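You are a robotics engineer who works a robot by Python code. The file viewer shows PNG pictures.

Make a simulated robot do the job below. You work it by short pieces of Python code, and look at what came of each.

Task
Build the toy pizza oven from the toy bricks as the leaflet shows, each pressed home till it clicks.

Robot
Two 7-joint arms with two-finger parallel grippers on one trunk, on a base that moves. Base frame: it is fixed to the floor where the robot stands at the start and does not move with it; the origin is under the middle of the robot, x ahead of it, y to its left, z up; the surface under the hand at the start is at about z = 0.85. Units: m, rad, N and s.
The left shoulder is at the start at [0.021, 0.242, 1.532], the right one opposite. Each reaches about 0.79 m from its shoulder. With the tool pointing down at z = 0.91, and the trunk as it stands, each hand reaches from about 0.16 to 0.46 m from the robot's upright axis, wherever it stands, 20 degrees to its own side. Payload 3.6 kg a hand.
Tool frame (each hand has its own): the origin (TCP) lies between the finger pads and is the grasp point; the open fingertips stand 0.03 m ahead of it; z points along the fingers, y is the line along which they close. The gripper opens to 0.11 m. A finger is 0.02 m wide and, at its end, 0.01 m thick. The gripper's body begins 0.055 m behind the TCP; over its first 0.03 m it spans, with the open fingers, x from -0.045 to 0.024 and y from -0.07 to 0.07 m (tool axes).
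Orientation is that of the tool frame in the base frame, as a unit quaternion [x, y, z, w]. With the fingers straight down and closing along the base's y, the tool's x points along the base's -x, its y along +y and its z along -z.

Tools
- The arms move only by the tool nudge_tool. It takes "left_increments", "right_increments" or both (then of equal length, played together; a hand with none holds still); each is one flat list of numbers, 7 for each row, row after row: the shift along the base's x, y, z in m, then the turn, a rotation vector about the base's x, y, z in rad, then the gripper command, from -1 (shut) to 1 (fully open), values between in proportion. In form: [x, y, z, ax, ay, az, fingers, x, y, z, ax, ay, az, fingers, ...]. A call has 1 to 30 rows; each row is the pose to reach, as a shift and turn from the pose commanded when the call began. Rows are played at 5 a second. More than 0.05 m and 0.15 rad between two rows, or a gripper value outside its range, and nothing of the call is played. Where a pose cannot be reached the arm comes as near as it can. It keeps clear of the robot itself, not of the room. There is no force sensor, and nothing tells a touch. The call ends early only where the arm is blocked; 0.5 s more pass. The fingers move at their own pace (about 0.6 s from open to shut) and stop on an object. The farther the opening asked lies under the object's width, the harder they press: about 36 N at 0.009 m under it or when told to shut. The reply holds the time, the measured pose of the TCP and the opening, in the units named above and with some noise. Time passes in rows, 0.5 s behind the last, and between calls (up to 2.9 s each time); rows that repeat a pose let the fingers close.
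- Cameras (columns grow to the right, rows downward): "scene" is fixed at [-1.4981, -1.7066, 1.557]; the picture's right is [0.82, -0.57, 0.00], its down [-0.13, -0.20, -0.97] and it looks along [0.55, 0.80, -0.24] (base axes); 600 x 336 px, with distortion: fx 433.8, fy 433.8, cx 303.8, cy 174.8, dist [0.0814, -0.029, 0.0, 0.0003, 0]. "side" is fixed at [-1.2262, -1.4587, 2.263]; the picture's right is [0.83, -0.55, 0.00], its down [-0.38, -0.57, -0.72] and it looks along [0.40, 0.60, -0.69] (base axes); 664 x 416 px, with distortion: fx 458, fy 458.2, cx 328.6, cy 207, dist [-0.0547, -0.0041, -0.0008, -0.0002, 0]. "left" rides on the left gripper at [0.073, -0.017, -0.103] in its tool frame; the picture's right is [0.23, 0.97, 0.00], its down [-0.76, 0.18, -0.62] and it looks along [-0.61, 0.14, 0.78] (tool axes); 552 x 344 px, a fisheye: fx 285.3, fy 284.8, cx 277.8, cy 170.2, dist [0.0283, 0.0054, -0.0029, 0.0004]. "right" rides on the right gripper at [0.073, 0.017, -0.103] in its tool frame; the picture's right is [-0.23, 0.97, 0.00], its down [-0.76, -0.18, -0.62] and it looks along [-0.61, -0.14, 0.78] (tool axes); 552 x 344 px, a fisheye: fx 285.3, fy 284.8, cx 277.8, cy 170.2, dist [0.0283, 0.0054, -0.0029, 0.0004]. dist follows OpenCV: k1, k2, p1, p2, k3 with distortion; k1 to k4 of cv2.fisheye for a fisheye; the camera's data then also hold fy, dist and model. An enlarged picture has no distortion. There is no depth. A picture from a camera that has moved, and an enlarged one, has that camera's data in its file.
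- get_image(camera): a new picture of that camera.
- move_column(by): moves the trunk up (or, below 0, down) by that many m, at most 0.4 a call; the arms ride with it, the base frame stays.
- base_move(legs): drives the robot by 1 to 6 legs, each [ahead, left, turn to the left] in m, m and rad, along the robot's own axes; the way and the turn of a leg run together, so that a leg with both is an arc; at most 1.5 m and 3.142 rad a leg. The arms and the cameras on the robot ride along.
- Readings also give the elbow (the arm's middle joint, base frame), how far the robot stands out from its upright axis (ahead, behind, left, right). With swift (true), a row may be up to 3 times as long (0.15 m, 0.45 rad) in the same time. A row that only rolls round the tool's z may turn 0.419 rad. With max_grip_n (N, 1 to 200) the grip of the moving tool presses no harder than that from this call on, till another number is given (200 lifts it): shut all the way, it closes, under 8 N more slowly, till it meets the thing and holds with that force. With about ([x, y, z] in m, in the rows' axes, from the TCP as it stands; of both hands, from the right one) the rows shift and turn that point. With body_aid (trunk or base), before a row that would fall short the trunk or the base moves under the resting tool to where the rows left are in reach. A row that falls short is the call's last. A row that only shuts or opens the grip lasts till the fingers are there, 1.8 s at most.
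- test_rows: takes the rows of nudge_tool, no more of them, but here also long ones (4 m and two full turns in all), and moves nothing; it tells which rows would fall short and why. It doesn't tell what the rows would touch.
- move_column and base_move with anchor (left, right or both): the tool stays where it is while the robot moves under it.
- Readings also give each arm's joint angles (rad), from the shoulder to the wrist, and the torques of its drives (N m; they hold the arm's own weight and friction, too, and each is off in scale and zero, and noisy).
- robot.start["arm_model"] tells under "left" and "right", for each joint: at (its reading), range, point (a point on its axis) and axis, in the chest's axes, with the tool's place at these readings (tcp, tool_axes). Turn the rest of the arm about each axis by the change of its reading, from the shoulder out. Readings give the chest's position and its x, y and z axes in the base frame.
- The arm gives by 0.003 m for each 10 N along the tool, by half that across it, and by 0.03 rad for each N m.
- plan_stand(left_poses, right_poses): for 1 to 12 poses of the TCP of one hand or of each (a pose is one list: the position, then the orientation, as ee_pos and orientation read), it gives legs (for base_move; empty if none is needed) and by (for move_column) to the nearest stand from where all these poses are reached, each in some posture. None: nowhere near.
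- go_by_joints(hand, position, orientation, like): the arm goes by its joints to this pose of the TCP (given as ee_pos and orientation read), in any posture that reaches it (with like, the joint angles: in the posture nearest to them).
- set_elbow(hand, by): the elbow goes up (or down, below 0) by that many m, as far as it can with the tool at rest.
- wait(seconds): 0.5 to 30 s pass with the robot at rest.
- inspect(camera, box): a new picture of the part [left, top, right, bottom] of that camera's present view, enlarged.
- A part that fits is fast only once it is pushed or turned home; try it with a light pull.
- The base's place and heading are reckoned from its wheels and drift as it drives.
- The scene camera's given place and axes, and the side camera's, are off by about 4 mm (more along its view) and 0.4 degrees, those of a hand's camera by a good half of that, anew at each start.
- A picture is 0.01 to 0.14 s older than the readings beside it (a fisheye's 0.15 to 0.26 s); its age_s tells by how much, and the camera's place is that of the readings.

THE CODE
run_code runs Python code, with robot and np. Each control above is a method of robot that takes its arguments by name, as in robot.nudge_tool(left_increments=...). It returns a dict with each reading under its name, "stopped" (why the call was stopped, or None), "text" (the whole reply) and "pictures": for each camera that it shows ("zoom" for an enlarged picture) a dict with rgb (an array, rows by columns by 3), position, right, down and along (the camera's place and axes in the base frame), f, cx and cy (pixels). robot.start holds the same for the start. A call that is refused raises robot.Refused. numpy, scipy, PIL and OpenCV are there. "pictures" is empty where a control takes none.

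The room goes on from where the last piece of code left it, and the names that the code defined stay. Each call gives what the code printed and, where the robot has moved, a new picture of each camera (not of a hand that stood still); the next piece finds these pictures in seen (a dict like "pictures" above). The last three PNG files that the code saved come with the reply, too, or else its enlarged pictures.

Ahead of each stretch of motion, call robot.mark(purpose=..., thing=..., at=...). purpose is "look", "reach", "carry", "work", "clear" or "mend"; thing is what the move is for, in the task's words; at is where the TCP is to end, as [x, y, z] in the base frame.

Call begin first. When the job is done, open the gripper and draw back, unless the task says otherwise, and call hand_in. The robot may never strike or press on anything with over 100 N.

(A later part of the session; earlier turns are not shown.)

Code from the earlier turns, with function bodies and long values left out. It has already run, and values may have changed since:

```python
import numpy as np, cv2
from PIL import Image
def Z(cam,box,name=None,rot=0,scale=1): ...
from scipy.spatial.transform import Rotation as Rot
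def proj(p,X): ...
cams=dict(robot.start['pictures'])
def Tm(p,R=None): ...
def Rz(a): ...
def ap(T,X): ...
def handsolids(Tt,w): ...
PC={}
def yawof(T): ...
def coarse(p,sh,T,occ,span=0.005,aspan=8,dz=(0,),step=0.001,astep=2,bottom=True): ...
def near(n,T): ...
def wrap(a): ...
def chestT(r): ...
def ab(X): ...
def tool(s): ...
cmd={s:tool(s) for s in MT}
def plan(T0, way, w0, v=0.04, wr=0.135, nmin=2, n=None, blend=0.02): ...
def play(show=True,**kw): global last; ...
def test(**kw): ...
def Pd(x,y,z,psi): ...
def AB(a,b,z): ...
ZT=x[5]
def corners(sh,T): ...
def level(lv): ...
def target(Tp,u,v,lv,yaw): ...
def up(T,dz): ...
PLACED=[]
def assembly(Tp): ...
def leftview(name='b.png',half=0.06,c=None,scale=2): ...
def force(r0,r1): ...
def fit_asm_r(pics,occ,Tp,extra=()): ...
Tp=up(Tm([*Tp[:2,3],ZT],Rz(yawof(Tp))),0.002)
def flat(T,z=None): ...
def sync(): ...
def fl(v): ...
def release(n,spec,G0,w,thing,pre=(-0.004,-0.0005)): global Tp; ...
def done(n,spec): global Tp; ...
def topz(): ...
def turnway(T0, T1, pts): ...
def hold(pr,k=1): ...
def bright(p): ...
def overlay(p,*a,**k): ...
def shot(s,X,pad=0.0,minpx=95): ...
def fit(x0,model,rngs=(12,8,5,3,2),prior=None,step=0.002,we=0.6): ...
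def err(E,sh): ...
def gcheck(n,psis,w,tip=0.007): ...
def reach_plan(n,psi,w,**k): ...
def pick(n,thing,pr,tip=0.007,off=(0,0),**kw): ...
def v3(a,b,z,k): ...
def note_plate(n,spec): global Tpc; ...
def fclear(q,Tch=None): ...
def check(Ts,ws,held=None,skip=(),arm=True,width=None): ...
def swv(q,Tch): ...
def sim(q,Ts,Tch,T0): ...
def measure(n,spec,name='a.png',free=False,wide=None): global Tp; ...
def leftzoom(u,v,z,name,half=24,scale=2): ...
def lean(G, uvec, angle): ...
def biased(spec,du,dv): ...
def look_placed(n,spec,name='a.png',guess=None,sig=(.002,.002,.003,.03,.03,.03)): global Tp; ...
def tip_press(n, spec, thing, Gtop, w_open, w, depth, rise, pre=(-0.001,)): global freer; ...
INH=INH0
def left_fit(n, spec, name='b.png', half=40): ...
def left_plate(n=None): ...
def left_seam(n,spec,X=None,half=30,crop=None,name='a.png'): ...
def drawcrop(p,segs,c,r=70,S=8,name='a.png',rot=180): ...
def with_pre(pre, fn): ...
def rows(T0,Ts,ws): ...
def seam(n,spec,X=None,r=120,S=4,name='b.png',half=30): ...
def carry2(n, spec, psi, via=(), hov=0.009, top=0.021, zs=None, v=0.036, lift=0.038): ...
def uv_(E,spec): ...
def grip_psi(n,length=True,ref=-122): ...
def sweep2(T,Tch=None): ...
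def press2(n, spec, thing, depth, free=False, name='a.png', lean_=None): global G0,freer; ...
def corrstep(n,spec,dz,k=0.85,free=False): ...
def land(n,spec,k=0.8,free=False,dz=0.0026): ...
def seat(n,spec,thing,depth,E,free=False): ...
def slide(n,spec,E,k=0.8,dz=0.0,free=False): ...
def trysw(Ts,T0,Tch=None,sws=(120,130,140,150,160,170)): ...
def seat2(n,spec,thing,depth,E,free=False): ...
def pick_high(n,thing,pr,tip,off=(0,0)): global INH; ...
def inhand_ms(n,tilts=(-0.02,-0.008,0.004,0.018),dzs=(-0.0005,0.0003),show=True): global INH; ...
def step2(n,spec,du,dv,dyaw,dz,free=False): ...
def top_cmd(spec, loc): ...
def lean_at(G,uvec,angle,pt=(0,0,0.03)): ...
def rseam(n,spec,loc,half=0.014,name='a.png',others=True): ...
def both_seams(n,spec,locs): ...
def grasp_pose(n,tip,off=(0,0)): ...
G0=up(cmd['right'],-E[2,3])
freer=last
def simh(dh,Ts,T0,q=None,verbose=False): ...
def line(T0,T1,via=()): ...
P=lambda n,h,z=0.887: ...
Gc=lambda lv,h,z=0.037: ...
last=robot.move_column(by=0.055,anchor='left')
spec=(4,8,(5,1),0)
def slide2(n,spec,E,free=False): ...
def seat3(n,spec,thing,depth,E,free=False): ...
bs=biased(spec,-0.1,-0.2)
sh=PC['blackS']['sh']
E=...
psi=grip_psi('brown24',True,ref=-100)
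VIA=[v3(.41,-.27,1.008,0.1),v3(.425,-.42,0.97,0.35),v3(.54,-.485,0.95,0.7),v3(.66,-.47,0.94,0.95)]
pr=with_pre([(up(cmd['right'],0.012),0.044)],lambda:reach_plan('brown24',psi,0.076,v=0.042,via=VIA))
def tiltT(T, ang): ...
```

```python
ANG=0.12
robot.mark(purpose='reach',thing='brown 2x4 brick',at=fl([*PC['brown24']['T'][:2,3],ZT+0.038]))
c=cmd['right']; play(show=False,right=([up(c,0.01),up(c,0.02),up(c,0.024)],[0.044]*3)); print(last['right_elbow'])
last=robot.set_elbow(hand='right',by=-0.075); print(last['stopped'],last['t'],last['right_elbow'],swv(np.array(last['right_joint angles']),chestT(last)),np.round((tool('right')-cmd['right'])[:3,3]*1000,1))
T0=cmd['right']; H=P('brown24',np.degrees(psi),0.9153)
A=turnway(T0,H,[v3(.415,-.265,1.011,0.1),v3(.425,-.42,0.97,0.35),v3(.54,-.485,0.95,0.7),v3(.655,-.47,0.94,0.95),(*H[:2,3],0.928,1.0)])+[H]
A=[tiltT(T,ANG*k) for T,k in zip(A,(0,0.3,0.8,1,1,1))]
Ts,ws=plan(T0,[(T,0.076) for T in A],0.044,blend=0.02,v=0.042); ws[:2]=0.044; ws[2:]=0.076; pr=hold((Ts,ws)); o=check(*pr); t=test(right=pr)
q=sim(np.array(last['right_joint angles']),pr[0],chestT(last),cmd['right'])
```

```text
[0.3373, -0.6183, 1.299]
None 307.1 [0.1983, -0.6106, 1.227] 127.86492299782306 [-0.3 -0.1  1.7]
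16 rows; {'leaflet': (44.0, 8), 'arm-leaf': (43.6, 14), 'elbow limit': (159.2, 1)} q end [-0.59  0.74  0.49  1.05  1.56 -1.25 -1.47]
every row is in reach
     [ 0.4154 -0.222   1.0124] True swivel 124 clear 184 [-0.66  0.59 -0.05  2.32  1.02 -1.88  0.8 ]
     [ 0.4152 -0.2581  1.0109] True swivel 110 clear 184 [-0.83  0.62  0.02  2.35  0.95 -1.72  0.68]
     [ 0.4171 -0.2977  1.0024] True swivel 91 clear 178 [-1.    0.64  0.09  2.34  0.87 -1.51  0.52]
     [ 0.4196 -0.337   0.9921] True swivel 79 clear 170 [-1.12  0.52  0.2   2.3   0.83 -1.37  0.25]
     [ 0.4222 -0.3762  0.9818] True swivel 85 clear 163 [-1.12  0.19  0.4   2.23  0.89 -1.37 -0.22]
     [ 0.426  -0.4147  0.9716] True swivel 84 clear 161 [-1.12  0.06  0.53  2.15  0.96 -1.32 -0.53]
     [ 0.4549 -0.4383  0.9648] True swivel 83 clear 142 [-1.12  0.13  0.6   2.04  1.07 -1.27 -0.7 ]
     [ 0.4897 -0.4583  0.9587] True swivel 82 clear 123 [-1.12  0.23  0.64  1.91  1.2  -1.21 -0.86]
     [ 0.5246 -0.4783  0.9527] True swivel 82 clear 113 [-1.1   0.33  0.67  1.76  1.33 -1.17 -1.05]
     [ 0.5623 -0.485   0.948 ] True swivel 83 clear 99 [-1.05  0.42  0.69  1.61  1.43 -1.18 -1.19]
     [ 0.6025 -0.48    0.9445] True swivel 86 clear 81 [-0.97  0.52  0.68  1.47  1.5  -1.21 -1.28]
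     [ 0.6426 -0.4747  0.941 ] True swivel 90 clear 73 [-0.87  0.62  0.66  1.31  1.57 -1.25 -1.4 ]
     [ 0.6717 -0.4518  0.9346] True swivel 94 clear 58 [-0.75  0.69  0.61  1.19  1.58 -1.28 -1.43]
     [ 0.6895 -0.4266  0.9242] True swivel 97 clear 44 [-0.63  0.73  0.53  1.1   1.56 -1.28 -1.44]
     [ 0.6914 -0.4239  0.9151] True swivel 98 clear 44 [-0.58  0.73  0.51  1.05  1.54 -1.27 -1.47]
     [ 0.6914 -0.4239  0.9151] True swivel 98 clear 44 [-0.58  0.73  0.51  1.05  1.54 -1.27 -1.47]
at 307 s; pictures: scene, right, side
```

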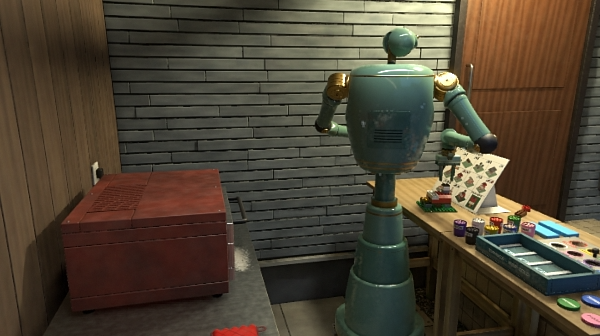

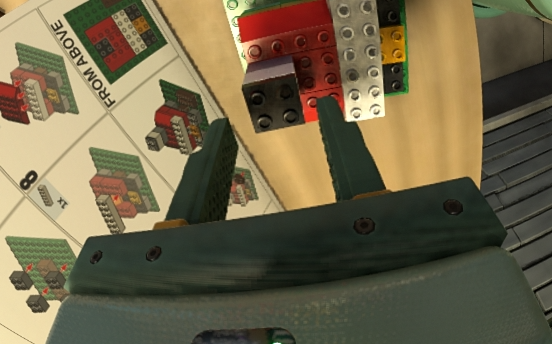

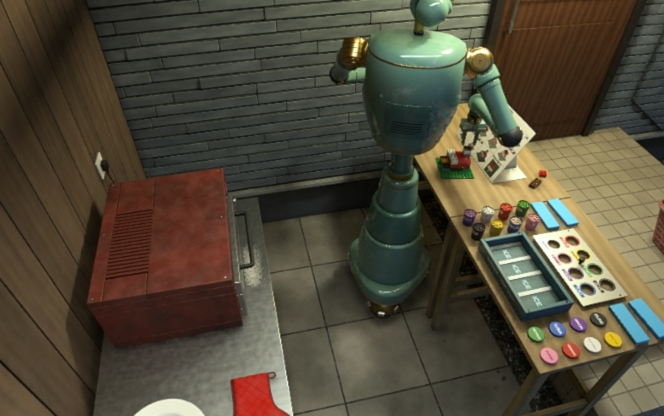

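```python
def inhand(n,Tguess=None,sig=None,name='b.png',free=False):
    global INH
    Tt=tool('right'); hs=handsolids(Tt,last['right_gripper_width']+0.001); sh=PC[n]['sh']
    k=np.round(yawof(INH)/(np.pi/2)); R0=Rot.from_rotvec([0,ANG,0]).as_matrix()@Rz(k*np.pi/2)@np.diag([1.,-1,-1])
    X=ap(INH,corners(sh,np.eye(4))); X[:,0]=np.maximum(X[:,0],-0.04); X[:,1]=np.clip(X[:,1],-.05,.05)
    p=shot('right',ap(Tt,X),2); oc=hs+near(n,Tt@INH)
    f=lambda x:Tt@Tm(x[:3],Rot.from_rotvec(x[3:]).as_matrix()@R0); sg=np.array([.003,.0002,.003,.001,.02,.002]); bestr=None
    for dz in(0,'c',-0.0015,0.0015):
        x0=np.r_[INH[:3,3],Rot.from_matrix(INH[:3,:3]@R0.T).as_rotvec()*[0,1,0]]; x0[1]=0
        if dz=='c': x0[:3]=ap(np.linalg.inv(Tt),coarse(p,sh,f(x0),oc,0.002,0,dz=np.arange(-.003,.0031,.0007),step=0.0007)[:3,3])
        else: x0[2]+=dz
        c=np.r_[x0[0],0,x0[2],0,0,0]
        x,info=fit(x0,lambda x:[(p,sh,f(x),oc,None,True)],(10,6,4,3,2),prior=lambda x:(x-c)/sg)
        if bestr is None or info['good']>bestr[1]['good']: bestr=(x,info)
        if info['good']>0.65*info['n']: break
    x,info=bestr; T=f(x); INH=np.linalg.inv(Tt)@T; PC[n]['T']=T
    print(n,'in hand',np.round(x[:3]*1000,2),'turn',np.round(x[3:]*1000,1),'fit',info['n'],info['good'],round(info['med'],2))
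    if name: overlay(p,[(sh,T)],name,hs,scale=1,studs=False)
    return p
ok=pick('brown24','brown 2x4 brick',pr,0.0082); q=np.array(last['right_joint angles']); print(ok,swv(q,chestT(last)),fclear(q),np.round(PC['brown24']['T'][:2,2]*1000,1))
```

```text
right t 310.6 pos [ 0.492  -0.6442  0.9123] err mm [-0.4  0.2 -2.8] mrad [ 0.9 -1.6  3.4] w 0.0756 q [-0.487, 0.623, 0.695, 1.044, 1.398, -1.424, -1.494] tau [-2.39, 11.08, 4.36, 3.54, -0.07, 0.02, 0.06] elbow [ 0.4454 -0.4782  1.2315] chest z 1.4566
brown24 at [ 0.4919 -0.6389  0.8461] -172.53 moved [-0.1  2.  -3.2] 0.03 tilt [-0.3  0.2] fit 226 169 0.19
right t 312.7 pos [ 0.4916 -0.643   0.8858] err mm [-1.1 -0.3 -1.8] mrad [ 0.4 -2.4  4.1] w 0.0622 q [-0.396, 0.623, 0.651, 0.897, 1.353, -1.34, -1.593] tau [-1.83, 12.46, 3.44, 3.37, -0.03, -0.07, 0.02] elbow [ 0.4539 -0.4609  1.2267] chest z 1.4566
brown24 in hand [ 2.65 -0.04 36.79] turn [-0.5  0.3  2.4] fit 197 135 0.17
True 115.62279766895662 0.04755325312385478 [-1.7 -0. ]
at 313 s; pictures: scene, right, side, a.png, b.png
```

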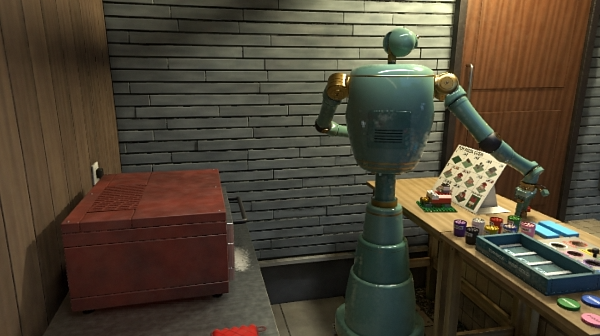

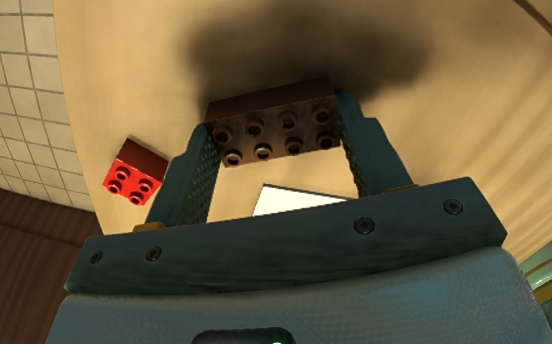

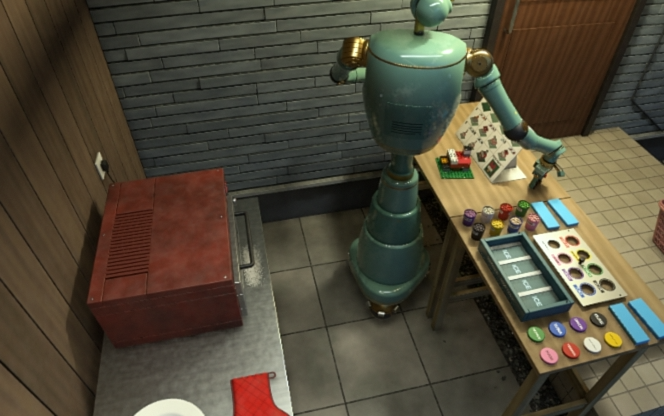

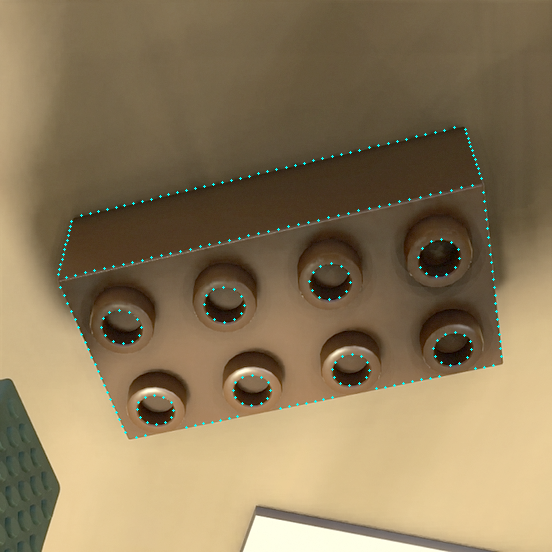

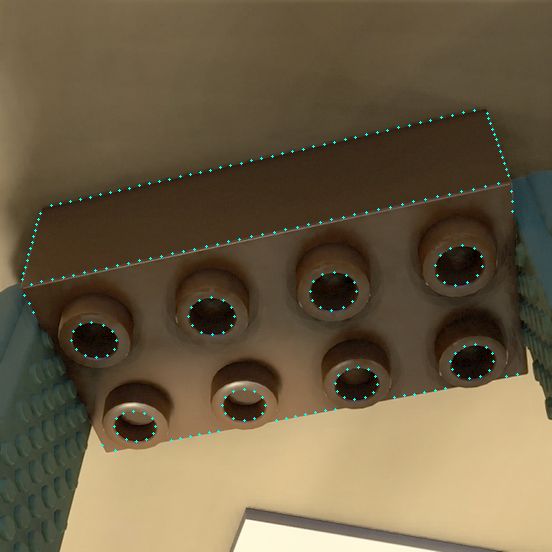

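```python
spec=(9,3,(0,0),90)
Tg=target(Tpc,*spec); c=[Tg@Tm([0,0,0],Rz(k*np.pi))@np.linalg.inv(INH) for k in(0,1)]; G=min(c,key=lambda G:abs(wrap(yawof(G)-np.radians(-123))))
R=tiltT(Pd(0,0,0,yawof(G)),ANG)[:3,:3]; G=Tm(Tg[:3,3]-R@INH[:3,3],R); print(np.degrees(yawof(G)),ab(G[:3,3]))
T0=cmd['right']
def tl(T): return Tm(T[:3,3],tiltT(T,ANG)[:3,:3])
A=[tl(T) for T in turnway(T0,G,[(*T0[:2,3],T0[2,3]+0.022,0),v3(.665,-.46,0.925,0.03),v3(.55,-.485,0.935,0.2),v3(.44,-.44,0.93,0.5),v3(.365,-.35,0.925,0.85),(*G[:2,3],0.922,1.0)])]+[up(G,0.021)]
Ts,ws=plan(T0,[(T,0.0) for T in A],0.0,blend=0.016,v=0.04); Ts=Ts+[up(G,0.009+d) for d in(0.007,0.003,0.001,0,0)]; pr=(Ts,np.zeros(len(Ts)))
o=check(*pr,held='brown24',width=0.063); t=test(right=pr)
q=sim(np.array(last['right_joint angles']),pr[0],chestT(last),cmd['right'])
```

```text
-123.39320765707772 [ 0.3195 -0.2731  0.8907]
20 rows; {'leaflet': (40.2, 7), 'arm-leaf': (44.9, 0), 'elbow limit': (399.4, 12), 'plate': (3.1, 18)} q end [-0.84 -0.36  0.28  2.02  0.4  -1.2  -0.35]
every row is in reach
     [ 0.6908 -0.4225  0.8994] True swivel 115 clear 45 [-0.44  0.62  0.67  0.97  1.37 -1.38 -1.53]
     [ 0.6779 -0.4413  0.9174] True swivel 111 clear 50 [-0.56  0.59  0.73  1.11  1.41 -1.42 -1.48]
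     [ 0.6504 -0.4631  0.9262] True swivel 107 clear 62 [-0.68  0.52  0.78  1.24  1.43 -1.43 -1.45]
     [ 0.6121 -0.4715  0.9296] True swivel 104 clear 71 [-0.78  0.42  0.81  1.39  1.41 -1.41 -1.38]
     [ 0.5738 -0.4798  0.9329] True swivel 101 clear 89 [-0.85  0.32  0.82  1.52  1.39 -1.39 -1.33]
     [ 0.5364 -0.4794  0.9344] True swivel 98 clear 105 [-0.91  0.22  0.81  1.64  1.34 -1.37 -1.27]
     [ 0.5001 -0.4646  0.9327] True swivel 97 clear 114 [-0.93  0.11  0.79  1.76  1.26 -1.35 -1.17]
     [ 0.4639 -0.4498  0.9311] True swivel 96 clear 129 [-0.95 -0.    0.76  1.85  1.17 -1.33 -1.09]
     [ 0.4315 -0.4297  0.9294] True swivel 96 clear 144 [-0.94 -0.11  0.72  1.94  1.07 -1.32 -1.01]
     [ 0.4062 -0.3994  0.9277] True swivel 100 clear 156 [-0.91 -0.22  0.68  2.01  0.95 -1.34 -0.9 ]
     [ 0.3809 -0.3691  0.9261] True swivel 104 clear 172 [-0.88 -0.33  0.64  2.06  0.83 -1.34 -0.81]
     [ 0.3577 -0.3376  0.9245] True swivel 104 clear 192 [-0.89 -0.37  0.52  2.1   0.69 -1.3  -0.66]
     [ 0.3379 -0.3041  0.9232] True swivel 116 clear 209 [-0.89 -0.37  0.38  2.11  0.55 -1.27 -0.49]
     [ 0.3215 -0.2765  0.9198] True swivel -175 clear 223 [-0.88 -0.37  0.28  2.1   0.43 -1.26 -0.35]
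     [ 0.3195 -0.2731  0.9117] True swivel -163 clear 220 [-0.86 -0.37  0.28  2.07  0.41 -1.23 -0.35]
     [ 0.3195 -0.2731  0.9067] True swivel -163 clear 218 [-0.85 -0.37  0.28  2.05  0.4  -1.22 -0.35]
     [ 0.3195 -0.2731  0.9027] True swivel -163 clear 216 [-0.85 -0.36  0.28  2.03  0.4  -1.21 -0.35]
     [ 0.3195 -0.2731  0.9007] True swivel -163 clear 215 [-0.84 -0.36  0.28  2.03  0.4  -1.2  -0.35]
     [ 0.3195 -0.2731  0.8997] True swivel -163 clear 214 [-0.84 -0.36  0.28  2.02  0.4  -1.2  -0.35]
     [ 0.3195 -0.2731  0.8997] True swivel -163 clear 214 [-0.84 -0.36  0.28  2.02  0.4  -1.2  -0.35]
at 313 s; pictures: scene, side
```

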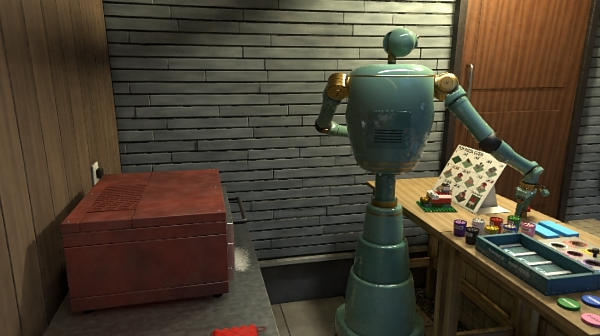

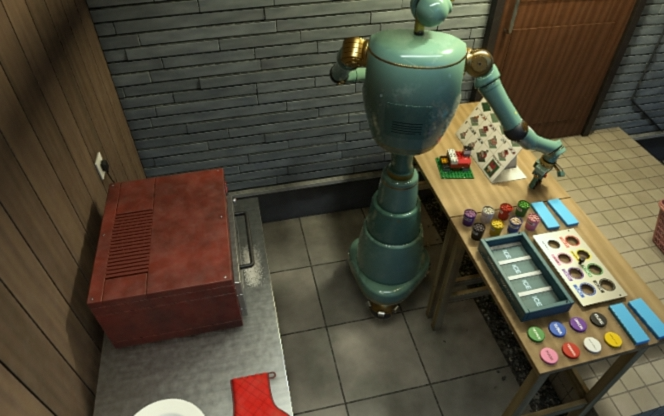

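```python
robot.mark(purpose='carry',thing='brown 2x4 brick',at=fl(G[:3,3]))
A=[tl(T) for T in turnway(T0,G,[(*T0[:2,3],T0[2,3]+0.022,0),v3(.665,-.46,0.925,0.03),v3(.55,-.485,0.935,0.2),v3(.465,-.452,0.931,0.43)])]
p1=plan(T0,[(T,0.0) for T in A],0.0,blend=0.016,v=0.04); o=check(*p1,held='brown24',width=0.063)
if o['arm-leaf'][0]>0.035:
    r=play(right=p1); T0=cmd['right']
    A=[tl(T) for T in turnway(T0,G,[v3(.375,-.36,0.925,0.7),(*G[:2,3],0.922,1.0)])]+[up(G,0.021)]
    Ts,ws=plan(T0,[(T,0.0) for T in A],0.0,blend=0.016,v=0.038); Ts=Ts+[up(G,0.0095+d) for d in(0.007,0.003,0.001,0,0)]; p2=(Ts,np.zeros(len(Ts)))
    o=check(*p2,held='brown24',width=0.063); t=test(right=p2)
    if not r['stopped'] and 'every row' in t['text']:
        play(right=p2); E=measure('brown24',spec); uv_(E,spec); left_fit('brown24',spec,name='b.png')
```

```text
9 rows; {'leaflet': (41.1, 7), 'arm-leaf': (45.0, 0), 'elbow limit': (667.3, 8)} q end [-0.95  0.01  0.75  1.85  1.17 -1.32 -1.1 ]
right t 314.9 pos [ 0.2712 -0.5866  0.9329] err mm [0.1 2.5 1.9] mrad [0.7 2.4 0.7] w 0.0622 q [-0.942, 0.0, 0.764, 1.857, 1.176, -1.349, -1.089] tau [-7.95, 3.13, 3.77, 4.02, 0.09, -0.1, -0.03] elbow [ 0.2257 -0.5412  1.2626] chest z 1.4568
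14 rows; {'leaflet': (46.9, 0), 'arm-leaf': (131.1, 0), 'elbow limit': (399.8, 6), 'plate': (3.6, 12)} q end [-0.84 -0.36  0.28  2.02  0.4  -1.2  -0.35]
every row is in reach
right t 318.6 pos [ 0.1977 -0.3696  0.8999] err mm [-2.   0.2 -0.3] mrad [1.7 0.6 2.8] w 0.0622 q [-0.887, -0.134, 0.106, 2.023, 0.375, -1.178, -0.079] tau [-4.85, -0.73, 0.01, 4.98, -0.11, 0.07, -0.01] elbow [ 0.1796 -0.499   1.243 ] chest z 1.4568
brown24 in hand [ 2.86  0.02 36.6 ] turn [-0.3  4.3  2.6] fit 197 136 0.25
  plate moved [-0.84  1.16 -0.18] [ 1.8  3.  -1.6] 518 378 0.24 sd [0.04 0.03 0.05]
  off place: mm [-1.8   0.05  7.5 ] tilt [-1.4  3.1] yaw mrad -2.4
   du,dv,dz [-0.05 -1.8   7.5 ]
left view: rest 2258 1200 piece 120 67 [0.08 0.48 0.15 2.14 2.73 2.69]
  mm [-2.06 -0.11  7.75] tilt [ 3.3 19.5]
at 319 s; pictures: scene, right, side, a.png, b.png
```

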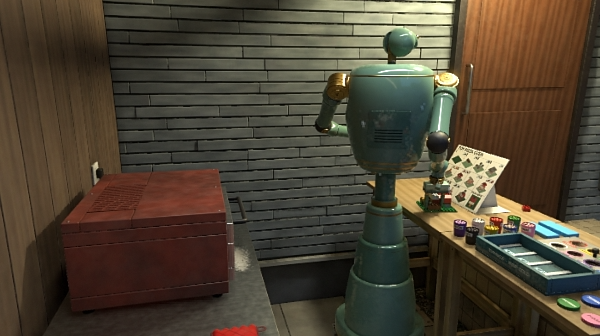

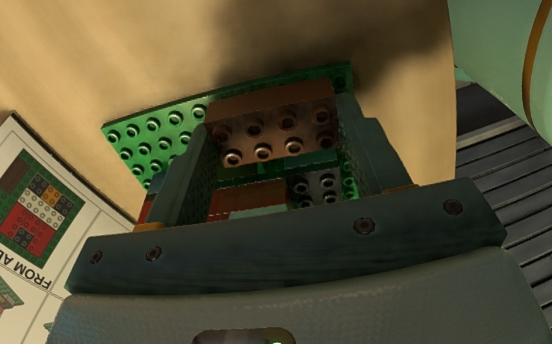

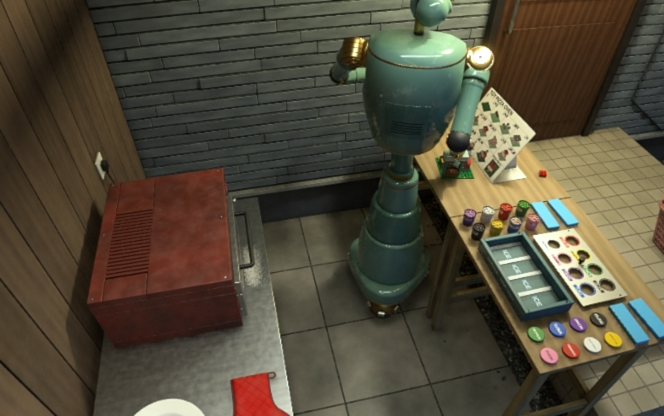

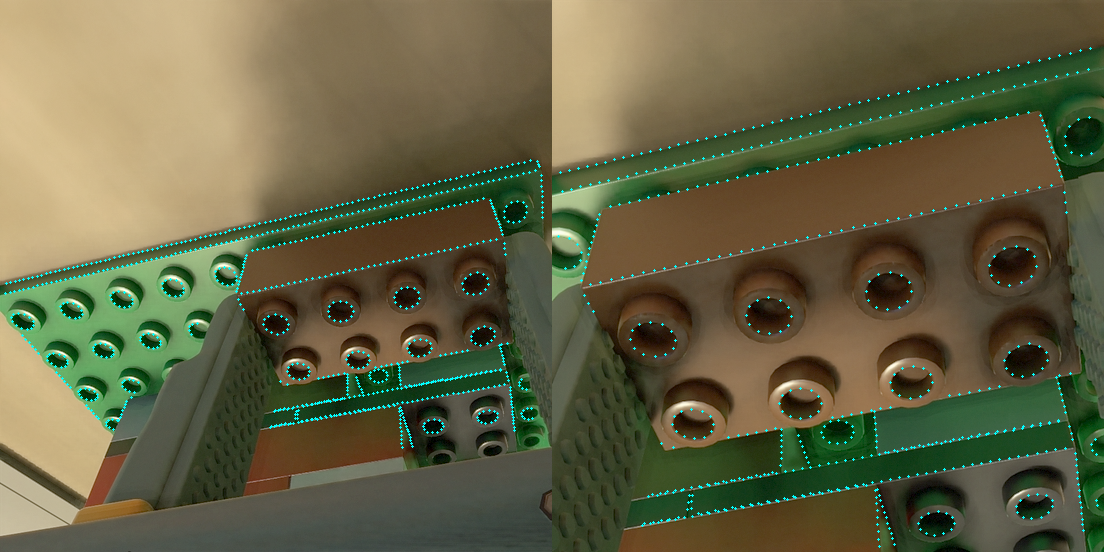

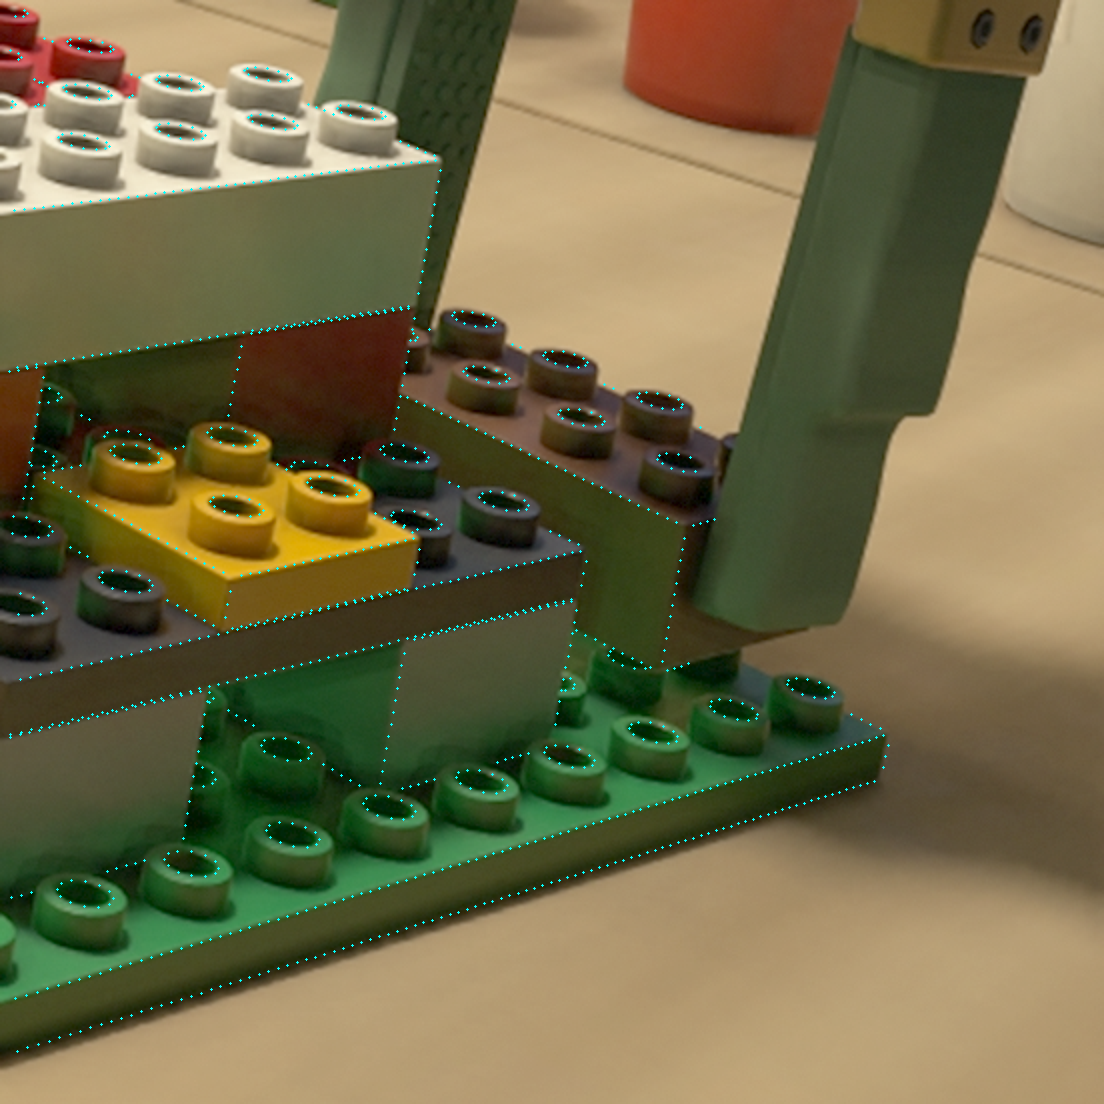

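```python
PC['brown24']['T']=tool('right')@INH if False else PC['brown24']['T']
E=corrstep('brown24',spec,0.0056,k=0.85)
E=seat3('brown24',spec,'brown 2x4 brick',0.0108,E); seam('brown24',spec,X=ap(target(Tp,*spec),[-0.028,0,0.006]),r=110,S=5)
```

```text
brown24 in hand [ 2.86  0.01 36.57] turn [-0.3  3.6  2. ] fit 197 132 0.25
  plate moved [ 0.38  0.65 -0.51] [3.2 2.4 0.1] 515 370 0.25 sd [0.04 0.03 0.06]
  off place: mm [0.21 0.23 5.98] tilt [-1.8  3.7] yaw mrad -2.5
   du,dv,dz [-0.23  0.21  5.98]
brown24 in hand [ 2.87  0.01 36.58] turn [-0.3  4.1  2. ] fit 197 132 0.21
  plate moved [-0.22 -0.03 -2.01] [4.1 2.2 0.9] 515 358 0.26 sd [0.04 0.03 0.05]
  off place: mm [-0.08  0.42  3.8 ] tilt [-2.7  5.1] yaw mrad -1.9
   du,dv,dz [-0.42 -0.08  3.8 ]
  force [ -0.4   1.6 -32.9] None
brown24 in hand [ 2.6  -0.02 36.74] turn [-0.3 -0.4  2. ] fit 197 140 0.19
  plate moved [-0.85 -0.5  -0.17] [ 3.8  0.4 -2.2] 413 260 0.24 sd [0.06 0.03 0.07]
  off place: mm [ 0.14  0.37 -0.38] tilt [-3.8 -3.6] yaw mrad -1.1
   du,dv,dz [-0.37  0.14 -0.38]
at 321 s; pictures: scene, right, side, a.png, b.png
```

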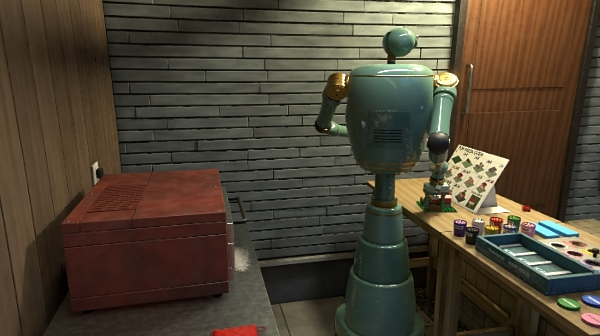

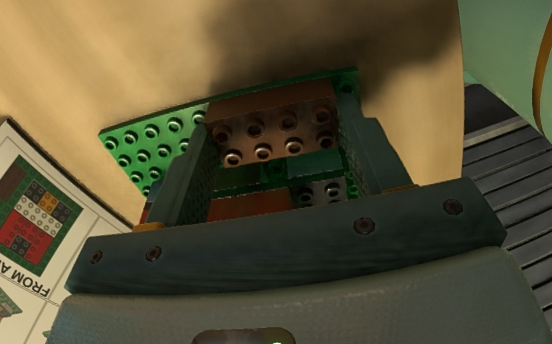

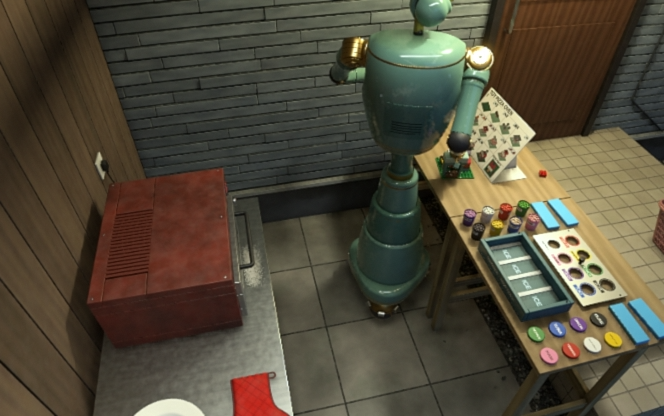

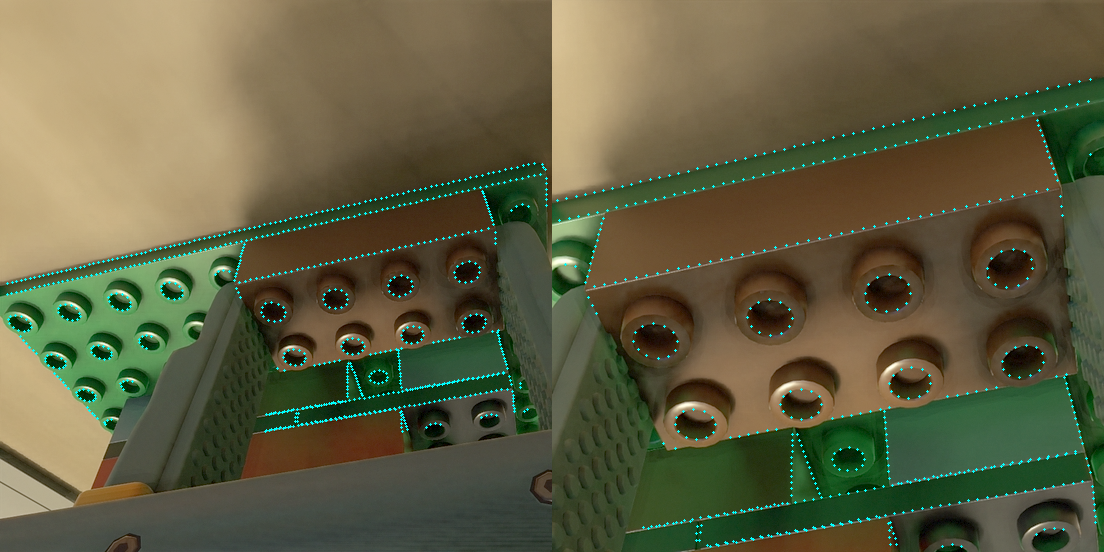

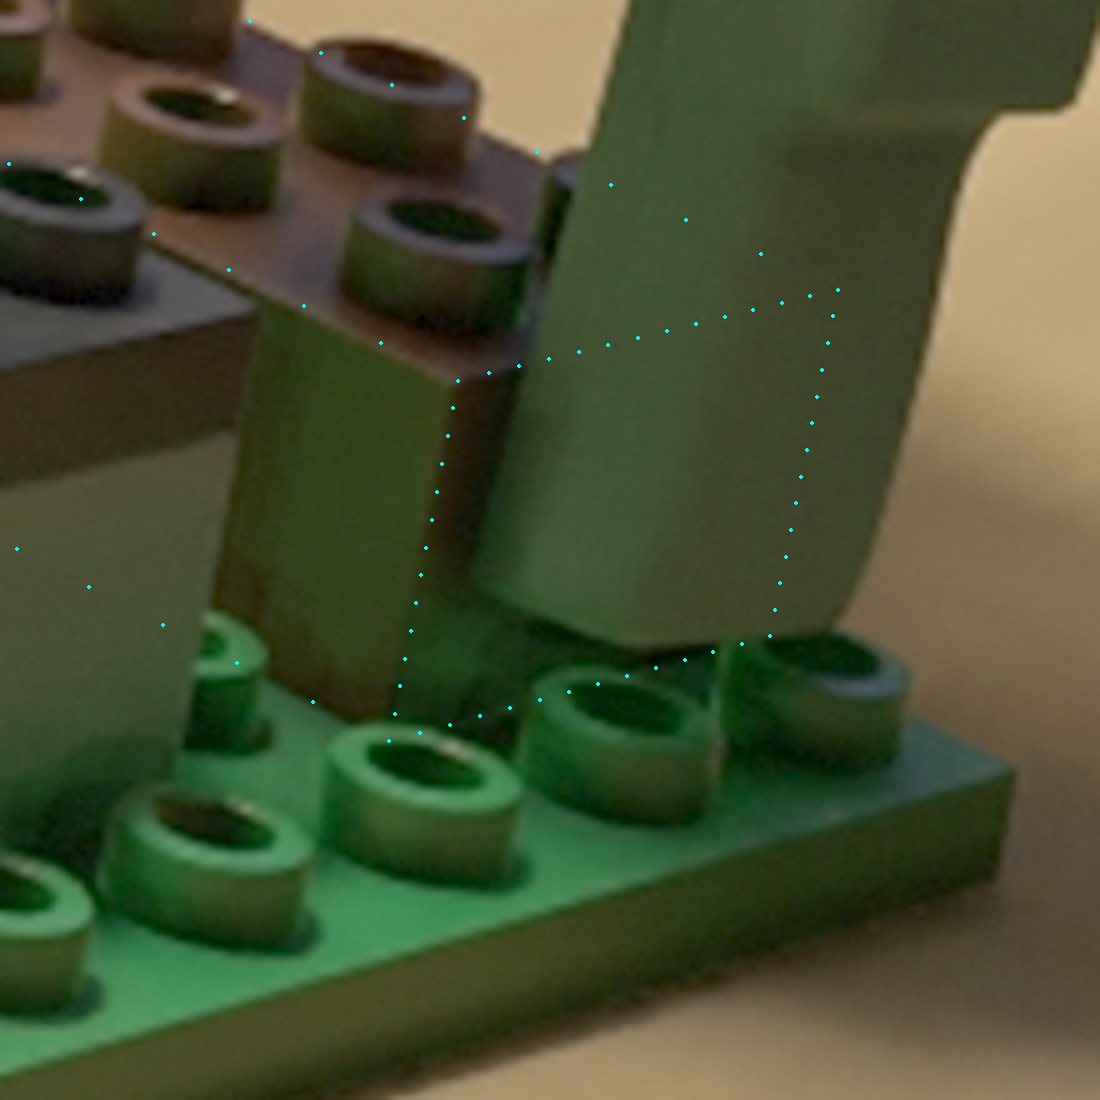

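```python
robot.mark(purpose='work',thing='brown 2x4 brick',at=fl(up(G0,0.003)[:3,3]))
play(show=False,right=([up(G0,d) for d in(-0.005,0.0,0.003,0.003)],[0.0]*4)); E=measure('brown24',spec); uv_(E,spec); print('plate tilt mrad',np.round(Tp[:2,2]*1000,1),'z',Tp[2,3])
leftzoom(8,1,0.012,'b.png',half=30)
```

```text
brown24 in hand [ 2.72 -0.01 36.58] turn [-0.1  2.7  1.5] fit 182 132 0.23
  plate moved [ 1.07 -0.73 -0.62] [-0.   3.1  0.4] 396 276 0.3 sd [0.06 0.04 0.08]
  off place: mm [ 0.15  0.27 -0.26] tilt [-4.4  0.2] yaw mrad -1.1
   du,dv,dz [-0.27  0.15 -0.26]
plate tilt mrad [3.1 0. ] z 0.8487048281283192
at 323 s; pictures: scene, side, a.png, b.png
```

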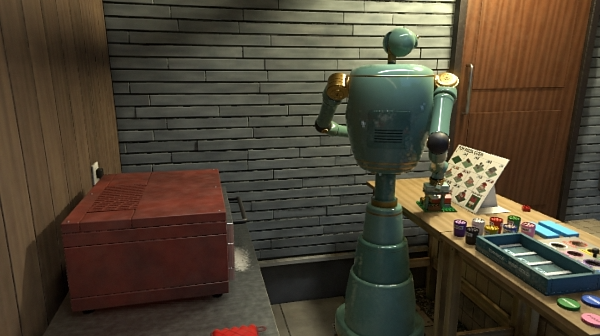

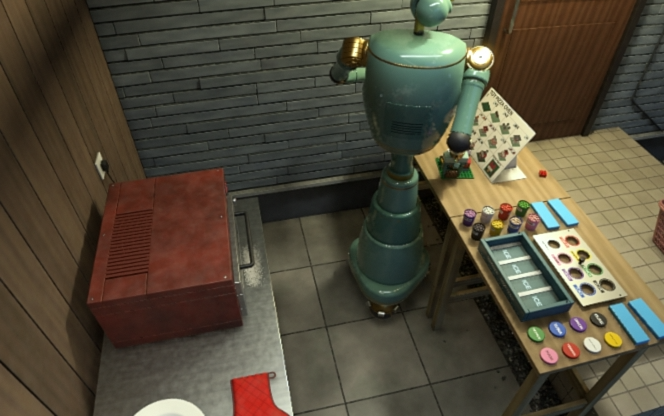

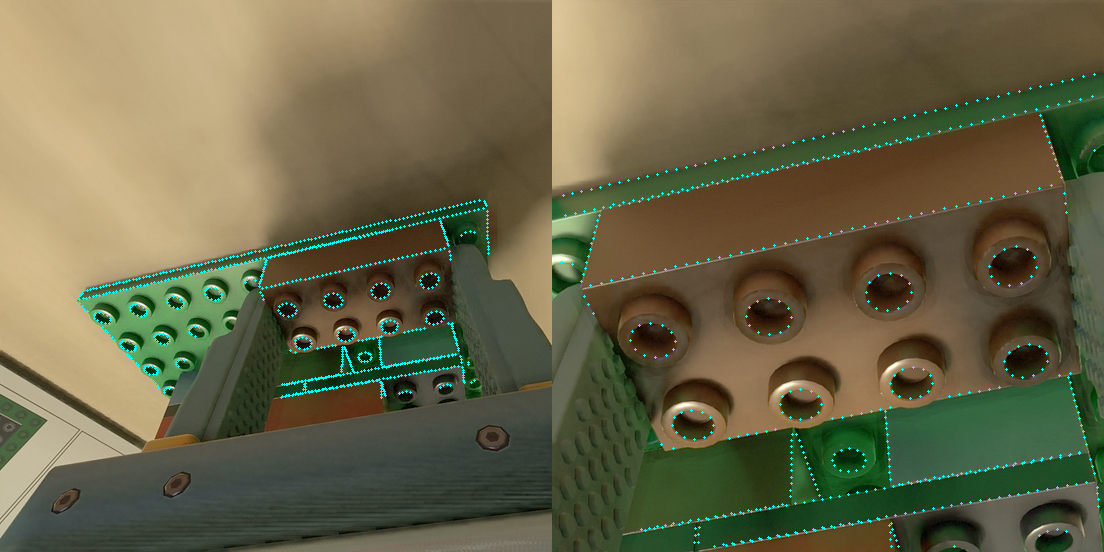

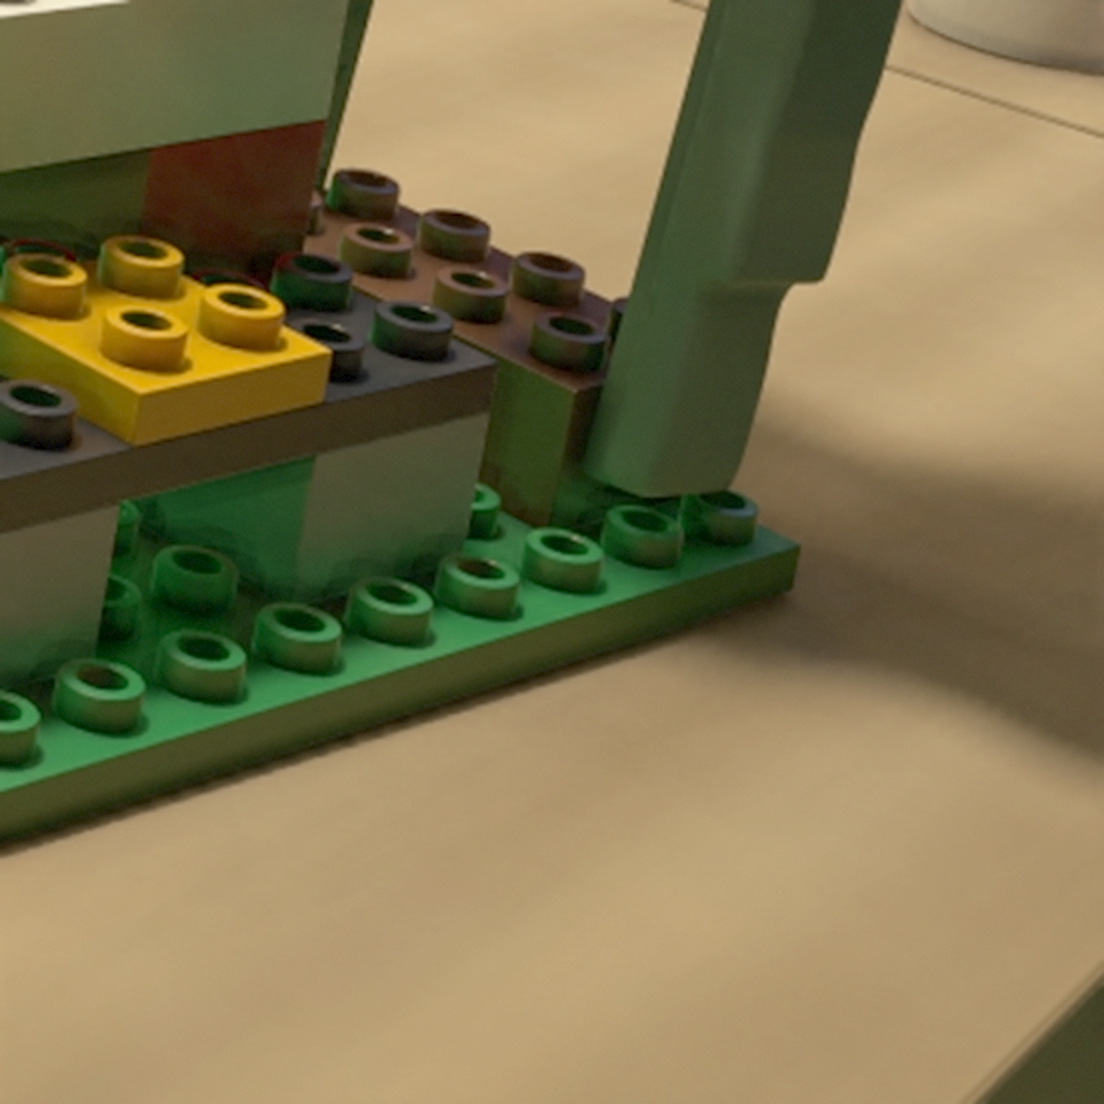

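```python
print('pull force',force(freer,last)[0])
Hn=Pd(*AB(.375,-.385,0)[:2],0.995,np.radians(-112))
robot.mark(purpose='clear',thing='toy pizza oven',at=fl(Hn[:3,3]))
c=up(G0,0.001); ax=-c[:3,2]; T1=c.copy(); T1[:3,3]+=0.012*ax; T2=c.copy(); T2[:3,3]+=0.04*ax
def fin():
    Ts,ws=plan(cmd['right'],[(T2,0.076),(Hn,0.11)],0.076,blend=0.02,v=0.036); ws[:2]=0.076; ws[2:]=0.11; return hold((Ts,ws),2)
pr=with_pre([(c,0.0),(c,0.076),(T1,0.076)],fin); done('brown24',spec); o=check(*pr); t=test(right=pr)
if 'every row' in t['text']:
    play(right=pr)
    Tt=tool('right'); X=np.vstack([corners(s,T) for s,T in assembly(Tp)]); p=shot('right',X,4)
    Image.fromarray(bright(p)['rgb']).resize((1104,1104),Image.BICUBIC).save('a.png'); leftview('b.png',half=0.075,c=Tp[:3,3]+[0,0,0.055])
```

```text
pull force [ 0.1 -0.3  4.1]
12 rows; {'leaflet': (96.3, 10), 'brown24': (-12.6, 0), 'plate': (1.4, 0), 'arm-leaf': (209.3, 0), 'elbow limit': (180.7, 9)} q end [-1.12 -0.15  0.47  2.33  0.81 -1.48 -0.43]
every row is in reach
right t 325.4 pos [ 0.2114 -0.4937  0.9961] err mm [0.1 0.5 1.1] mrad [1.5 0.4 3.3] w 0.11 q [-1.161, -0.063, 0.419, 2.335, 0.803, -1.44, -0.356] tau [-7.23, 1.14, 2.16, 4.81, -0.17, -0.08, 0.04] elbow [ 0.1855 -0.5615  1.31  ] chest z 1.4579
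at 325 s; pictures: scene, right, side, a.png, b.png
```

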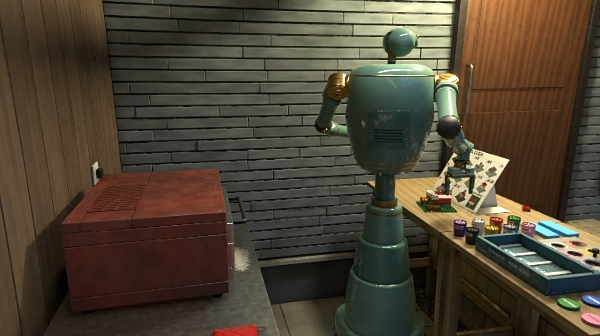

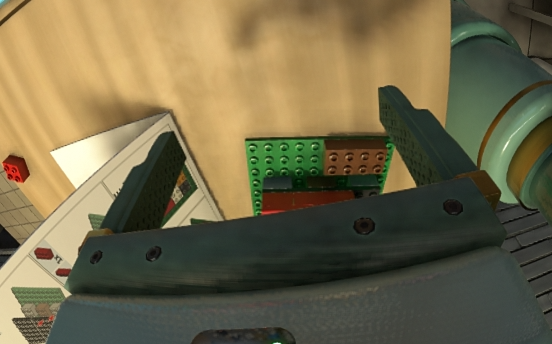

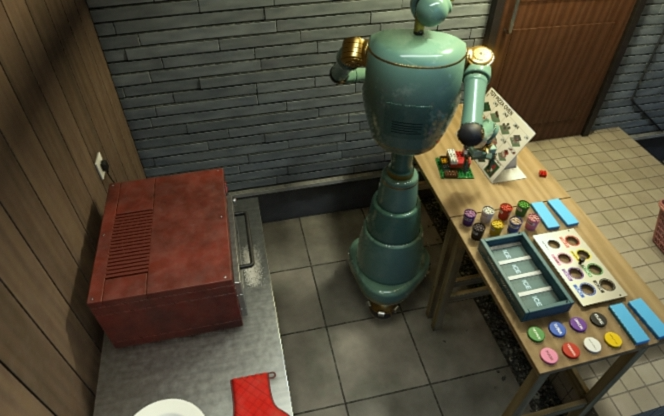

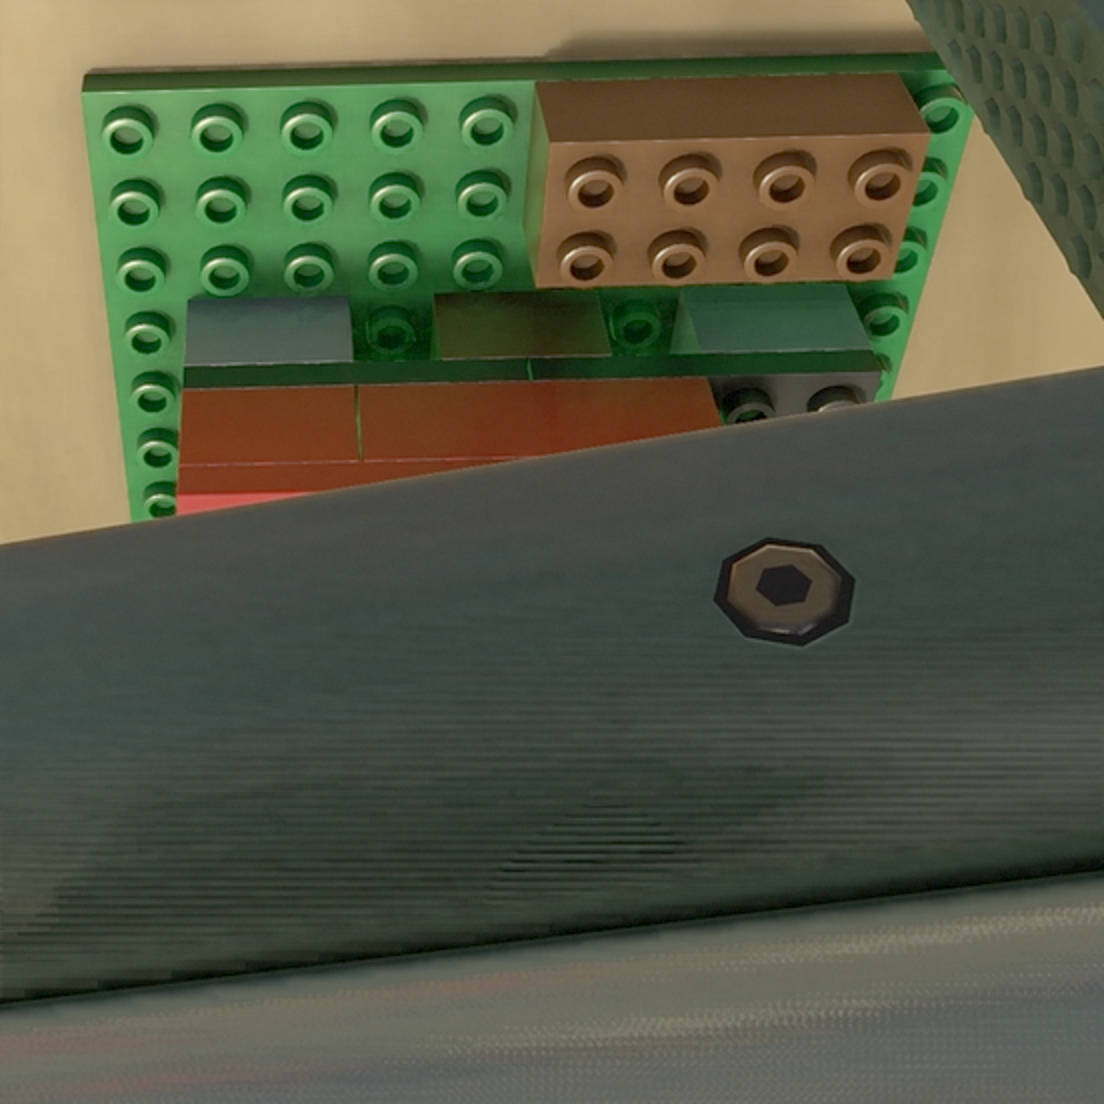

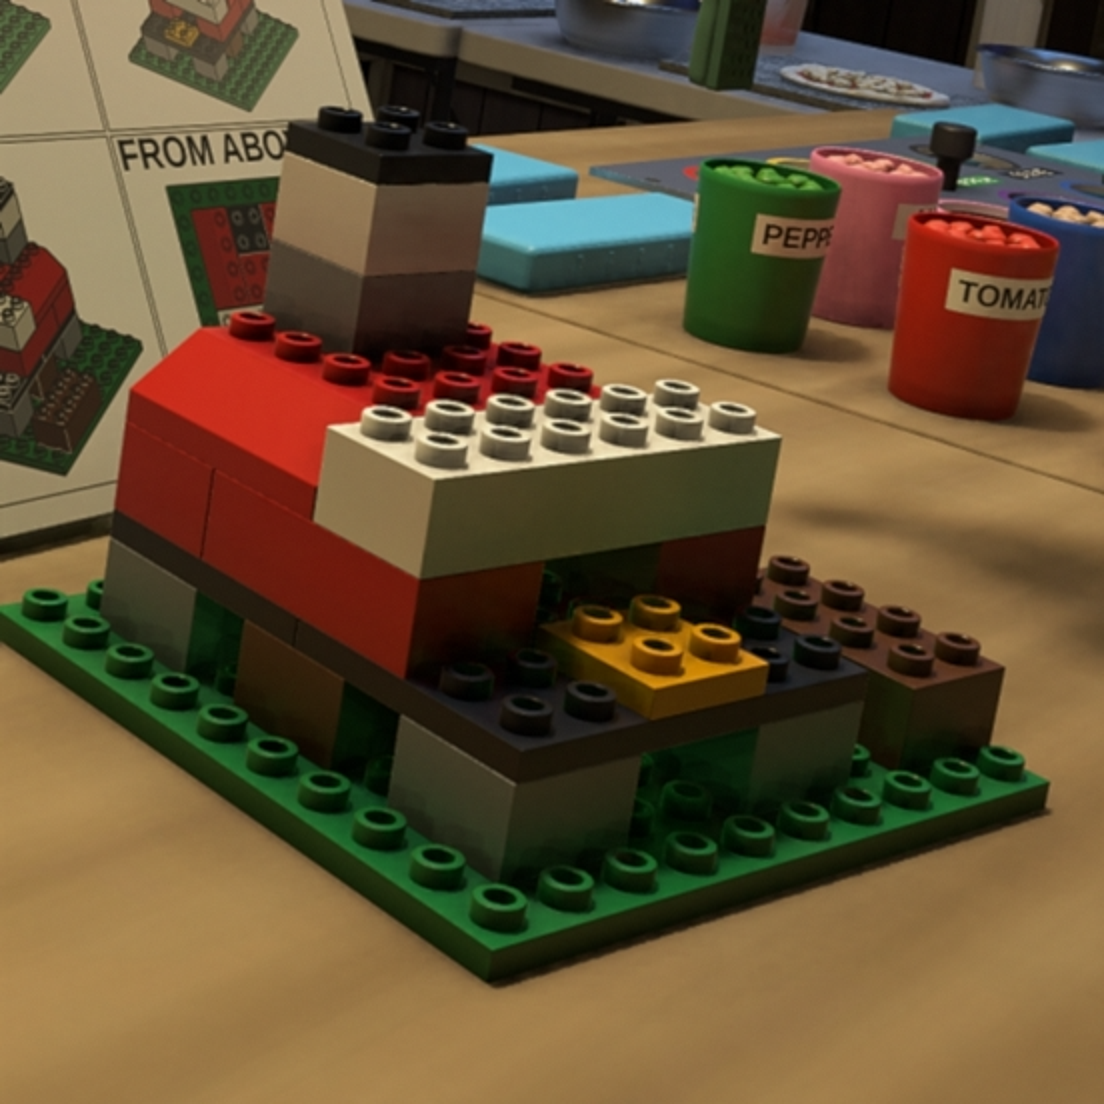

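```python
Tt=tool('right'); hs=handsolids(Tt,0.11); X=np.vstack([corners(s,T) for s,T in assembly(Tp)[:1]]); pw=shot('right',X,4)
Tp,info=fit_asm_r([pw],hs,flat(Tp)); sync(); print(info['n'],info['good'],np.round(Tp[:3,3],4),np.degrees(yawof(Tp)))
ims=[]
for v in(8,5.6):
    c=ap(Tp,[2*.016,(v-5)*.016,level((1,1))+0.008]); p=shot('right',c+np.array([(x,y,z) for x in(-.012,.012) for y in(-.012,.012) for z in(-.012,.012)]),2); ims.append(bright(p)['rgb'])
ls=[]
for u,v,z in((1,7,level((2,1))-0.008),(4,8,level((4,1)))):
    ls.append(bright(leftzoom(u,v,z,'tmp.png',half=24))['rgb'][::-1,::-1])
Image.fromarray(np.vstack([np.hstack(ims),np.hstack(ls)])).save('a.png')
uv=proj(cams['left'],AB(.55,-.25,0.96)); p=Z('left',[uv[0]-60,uv[1]-60,uv[0]+60,uv[1]+60]); Image.fromarray(bright(p)['rgb']).resize((1104,1104),Image.BICUBIC).rotate(180).save('b.png')
p=Z('side',[400,70,600,270]); Image.fromarray(p['rgb']).save('c.png'); print([n for n,_ in PLACED],len(PLACED))
```

```text
712 528 [ 0.2621 -0.3335  0.8487] -123.47503653723678
['brown26', 'greyA', 'greyB', 'greyD', 'greyE', 'black2', 'black1', 'yellow', 'orange', 'redA', 'redB', 'red26', 'white26', 'redC', 'slopeB', 'slopeA', 'greyC', 'white22', 'blackS', 'brown24'] 20
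at 325 s; pictures: a.png, b.png, c.png
```

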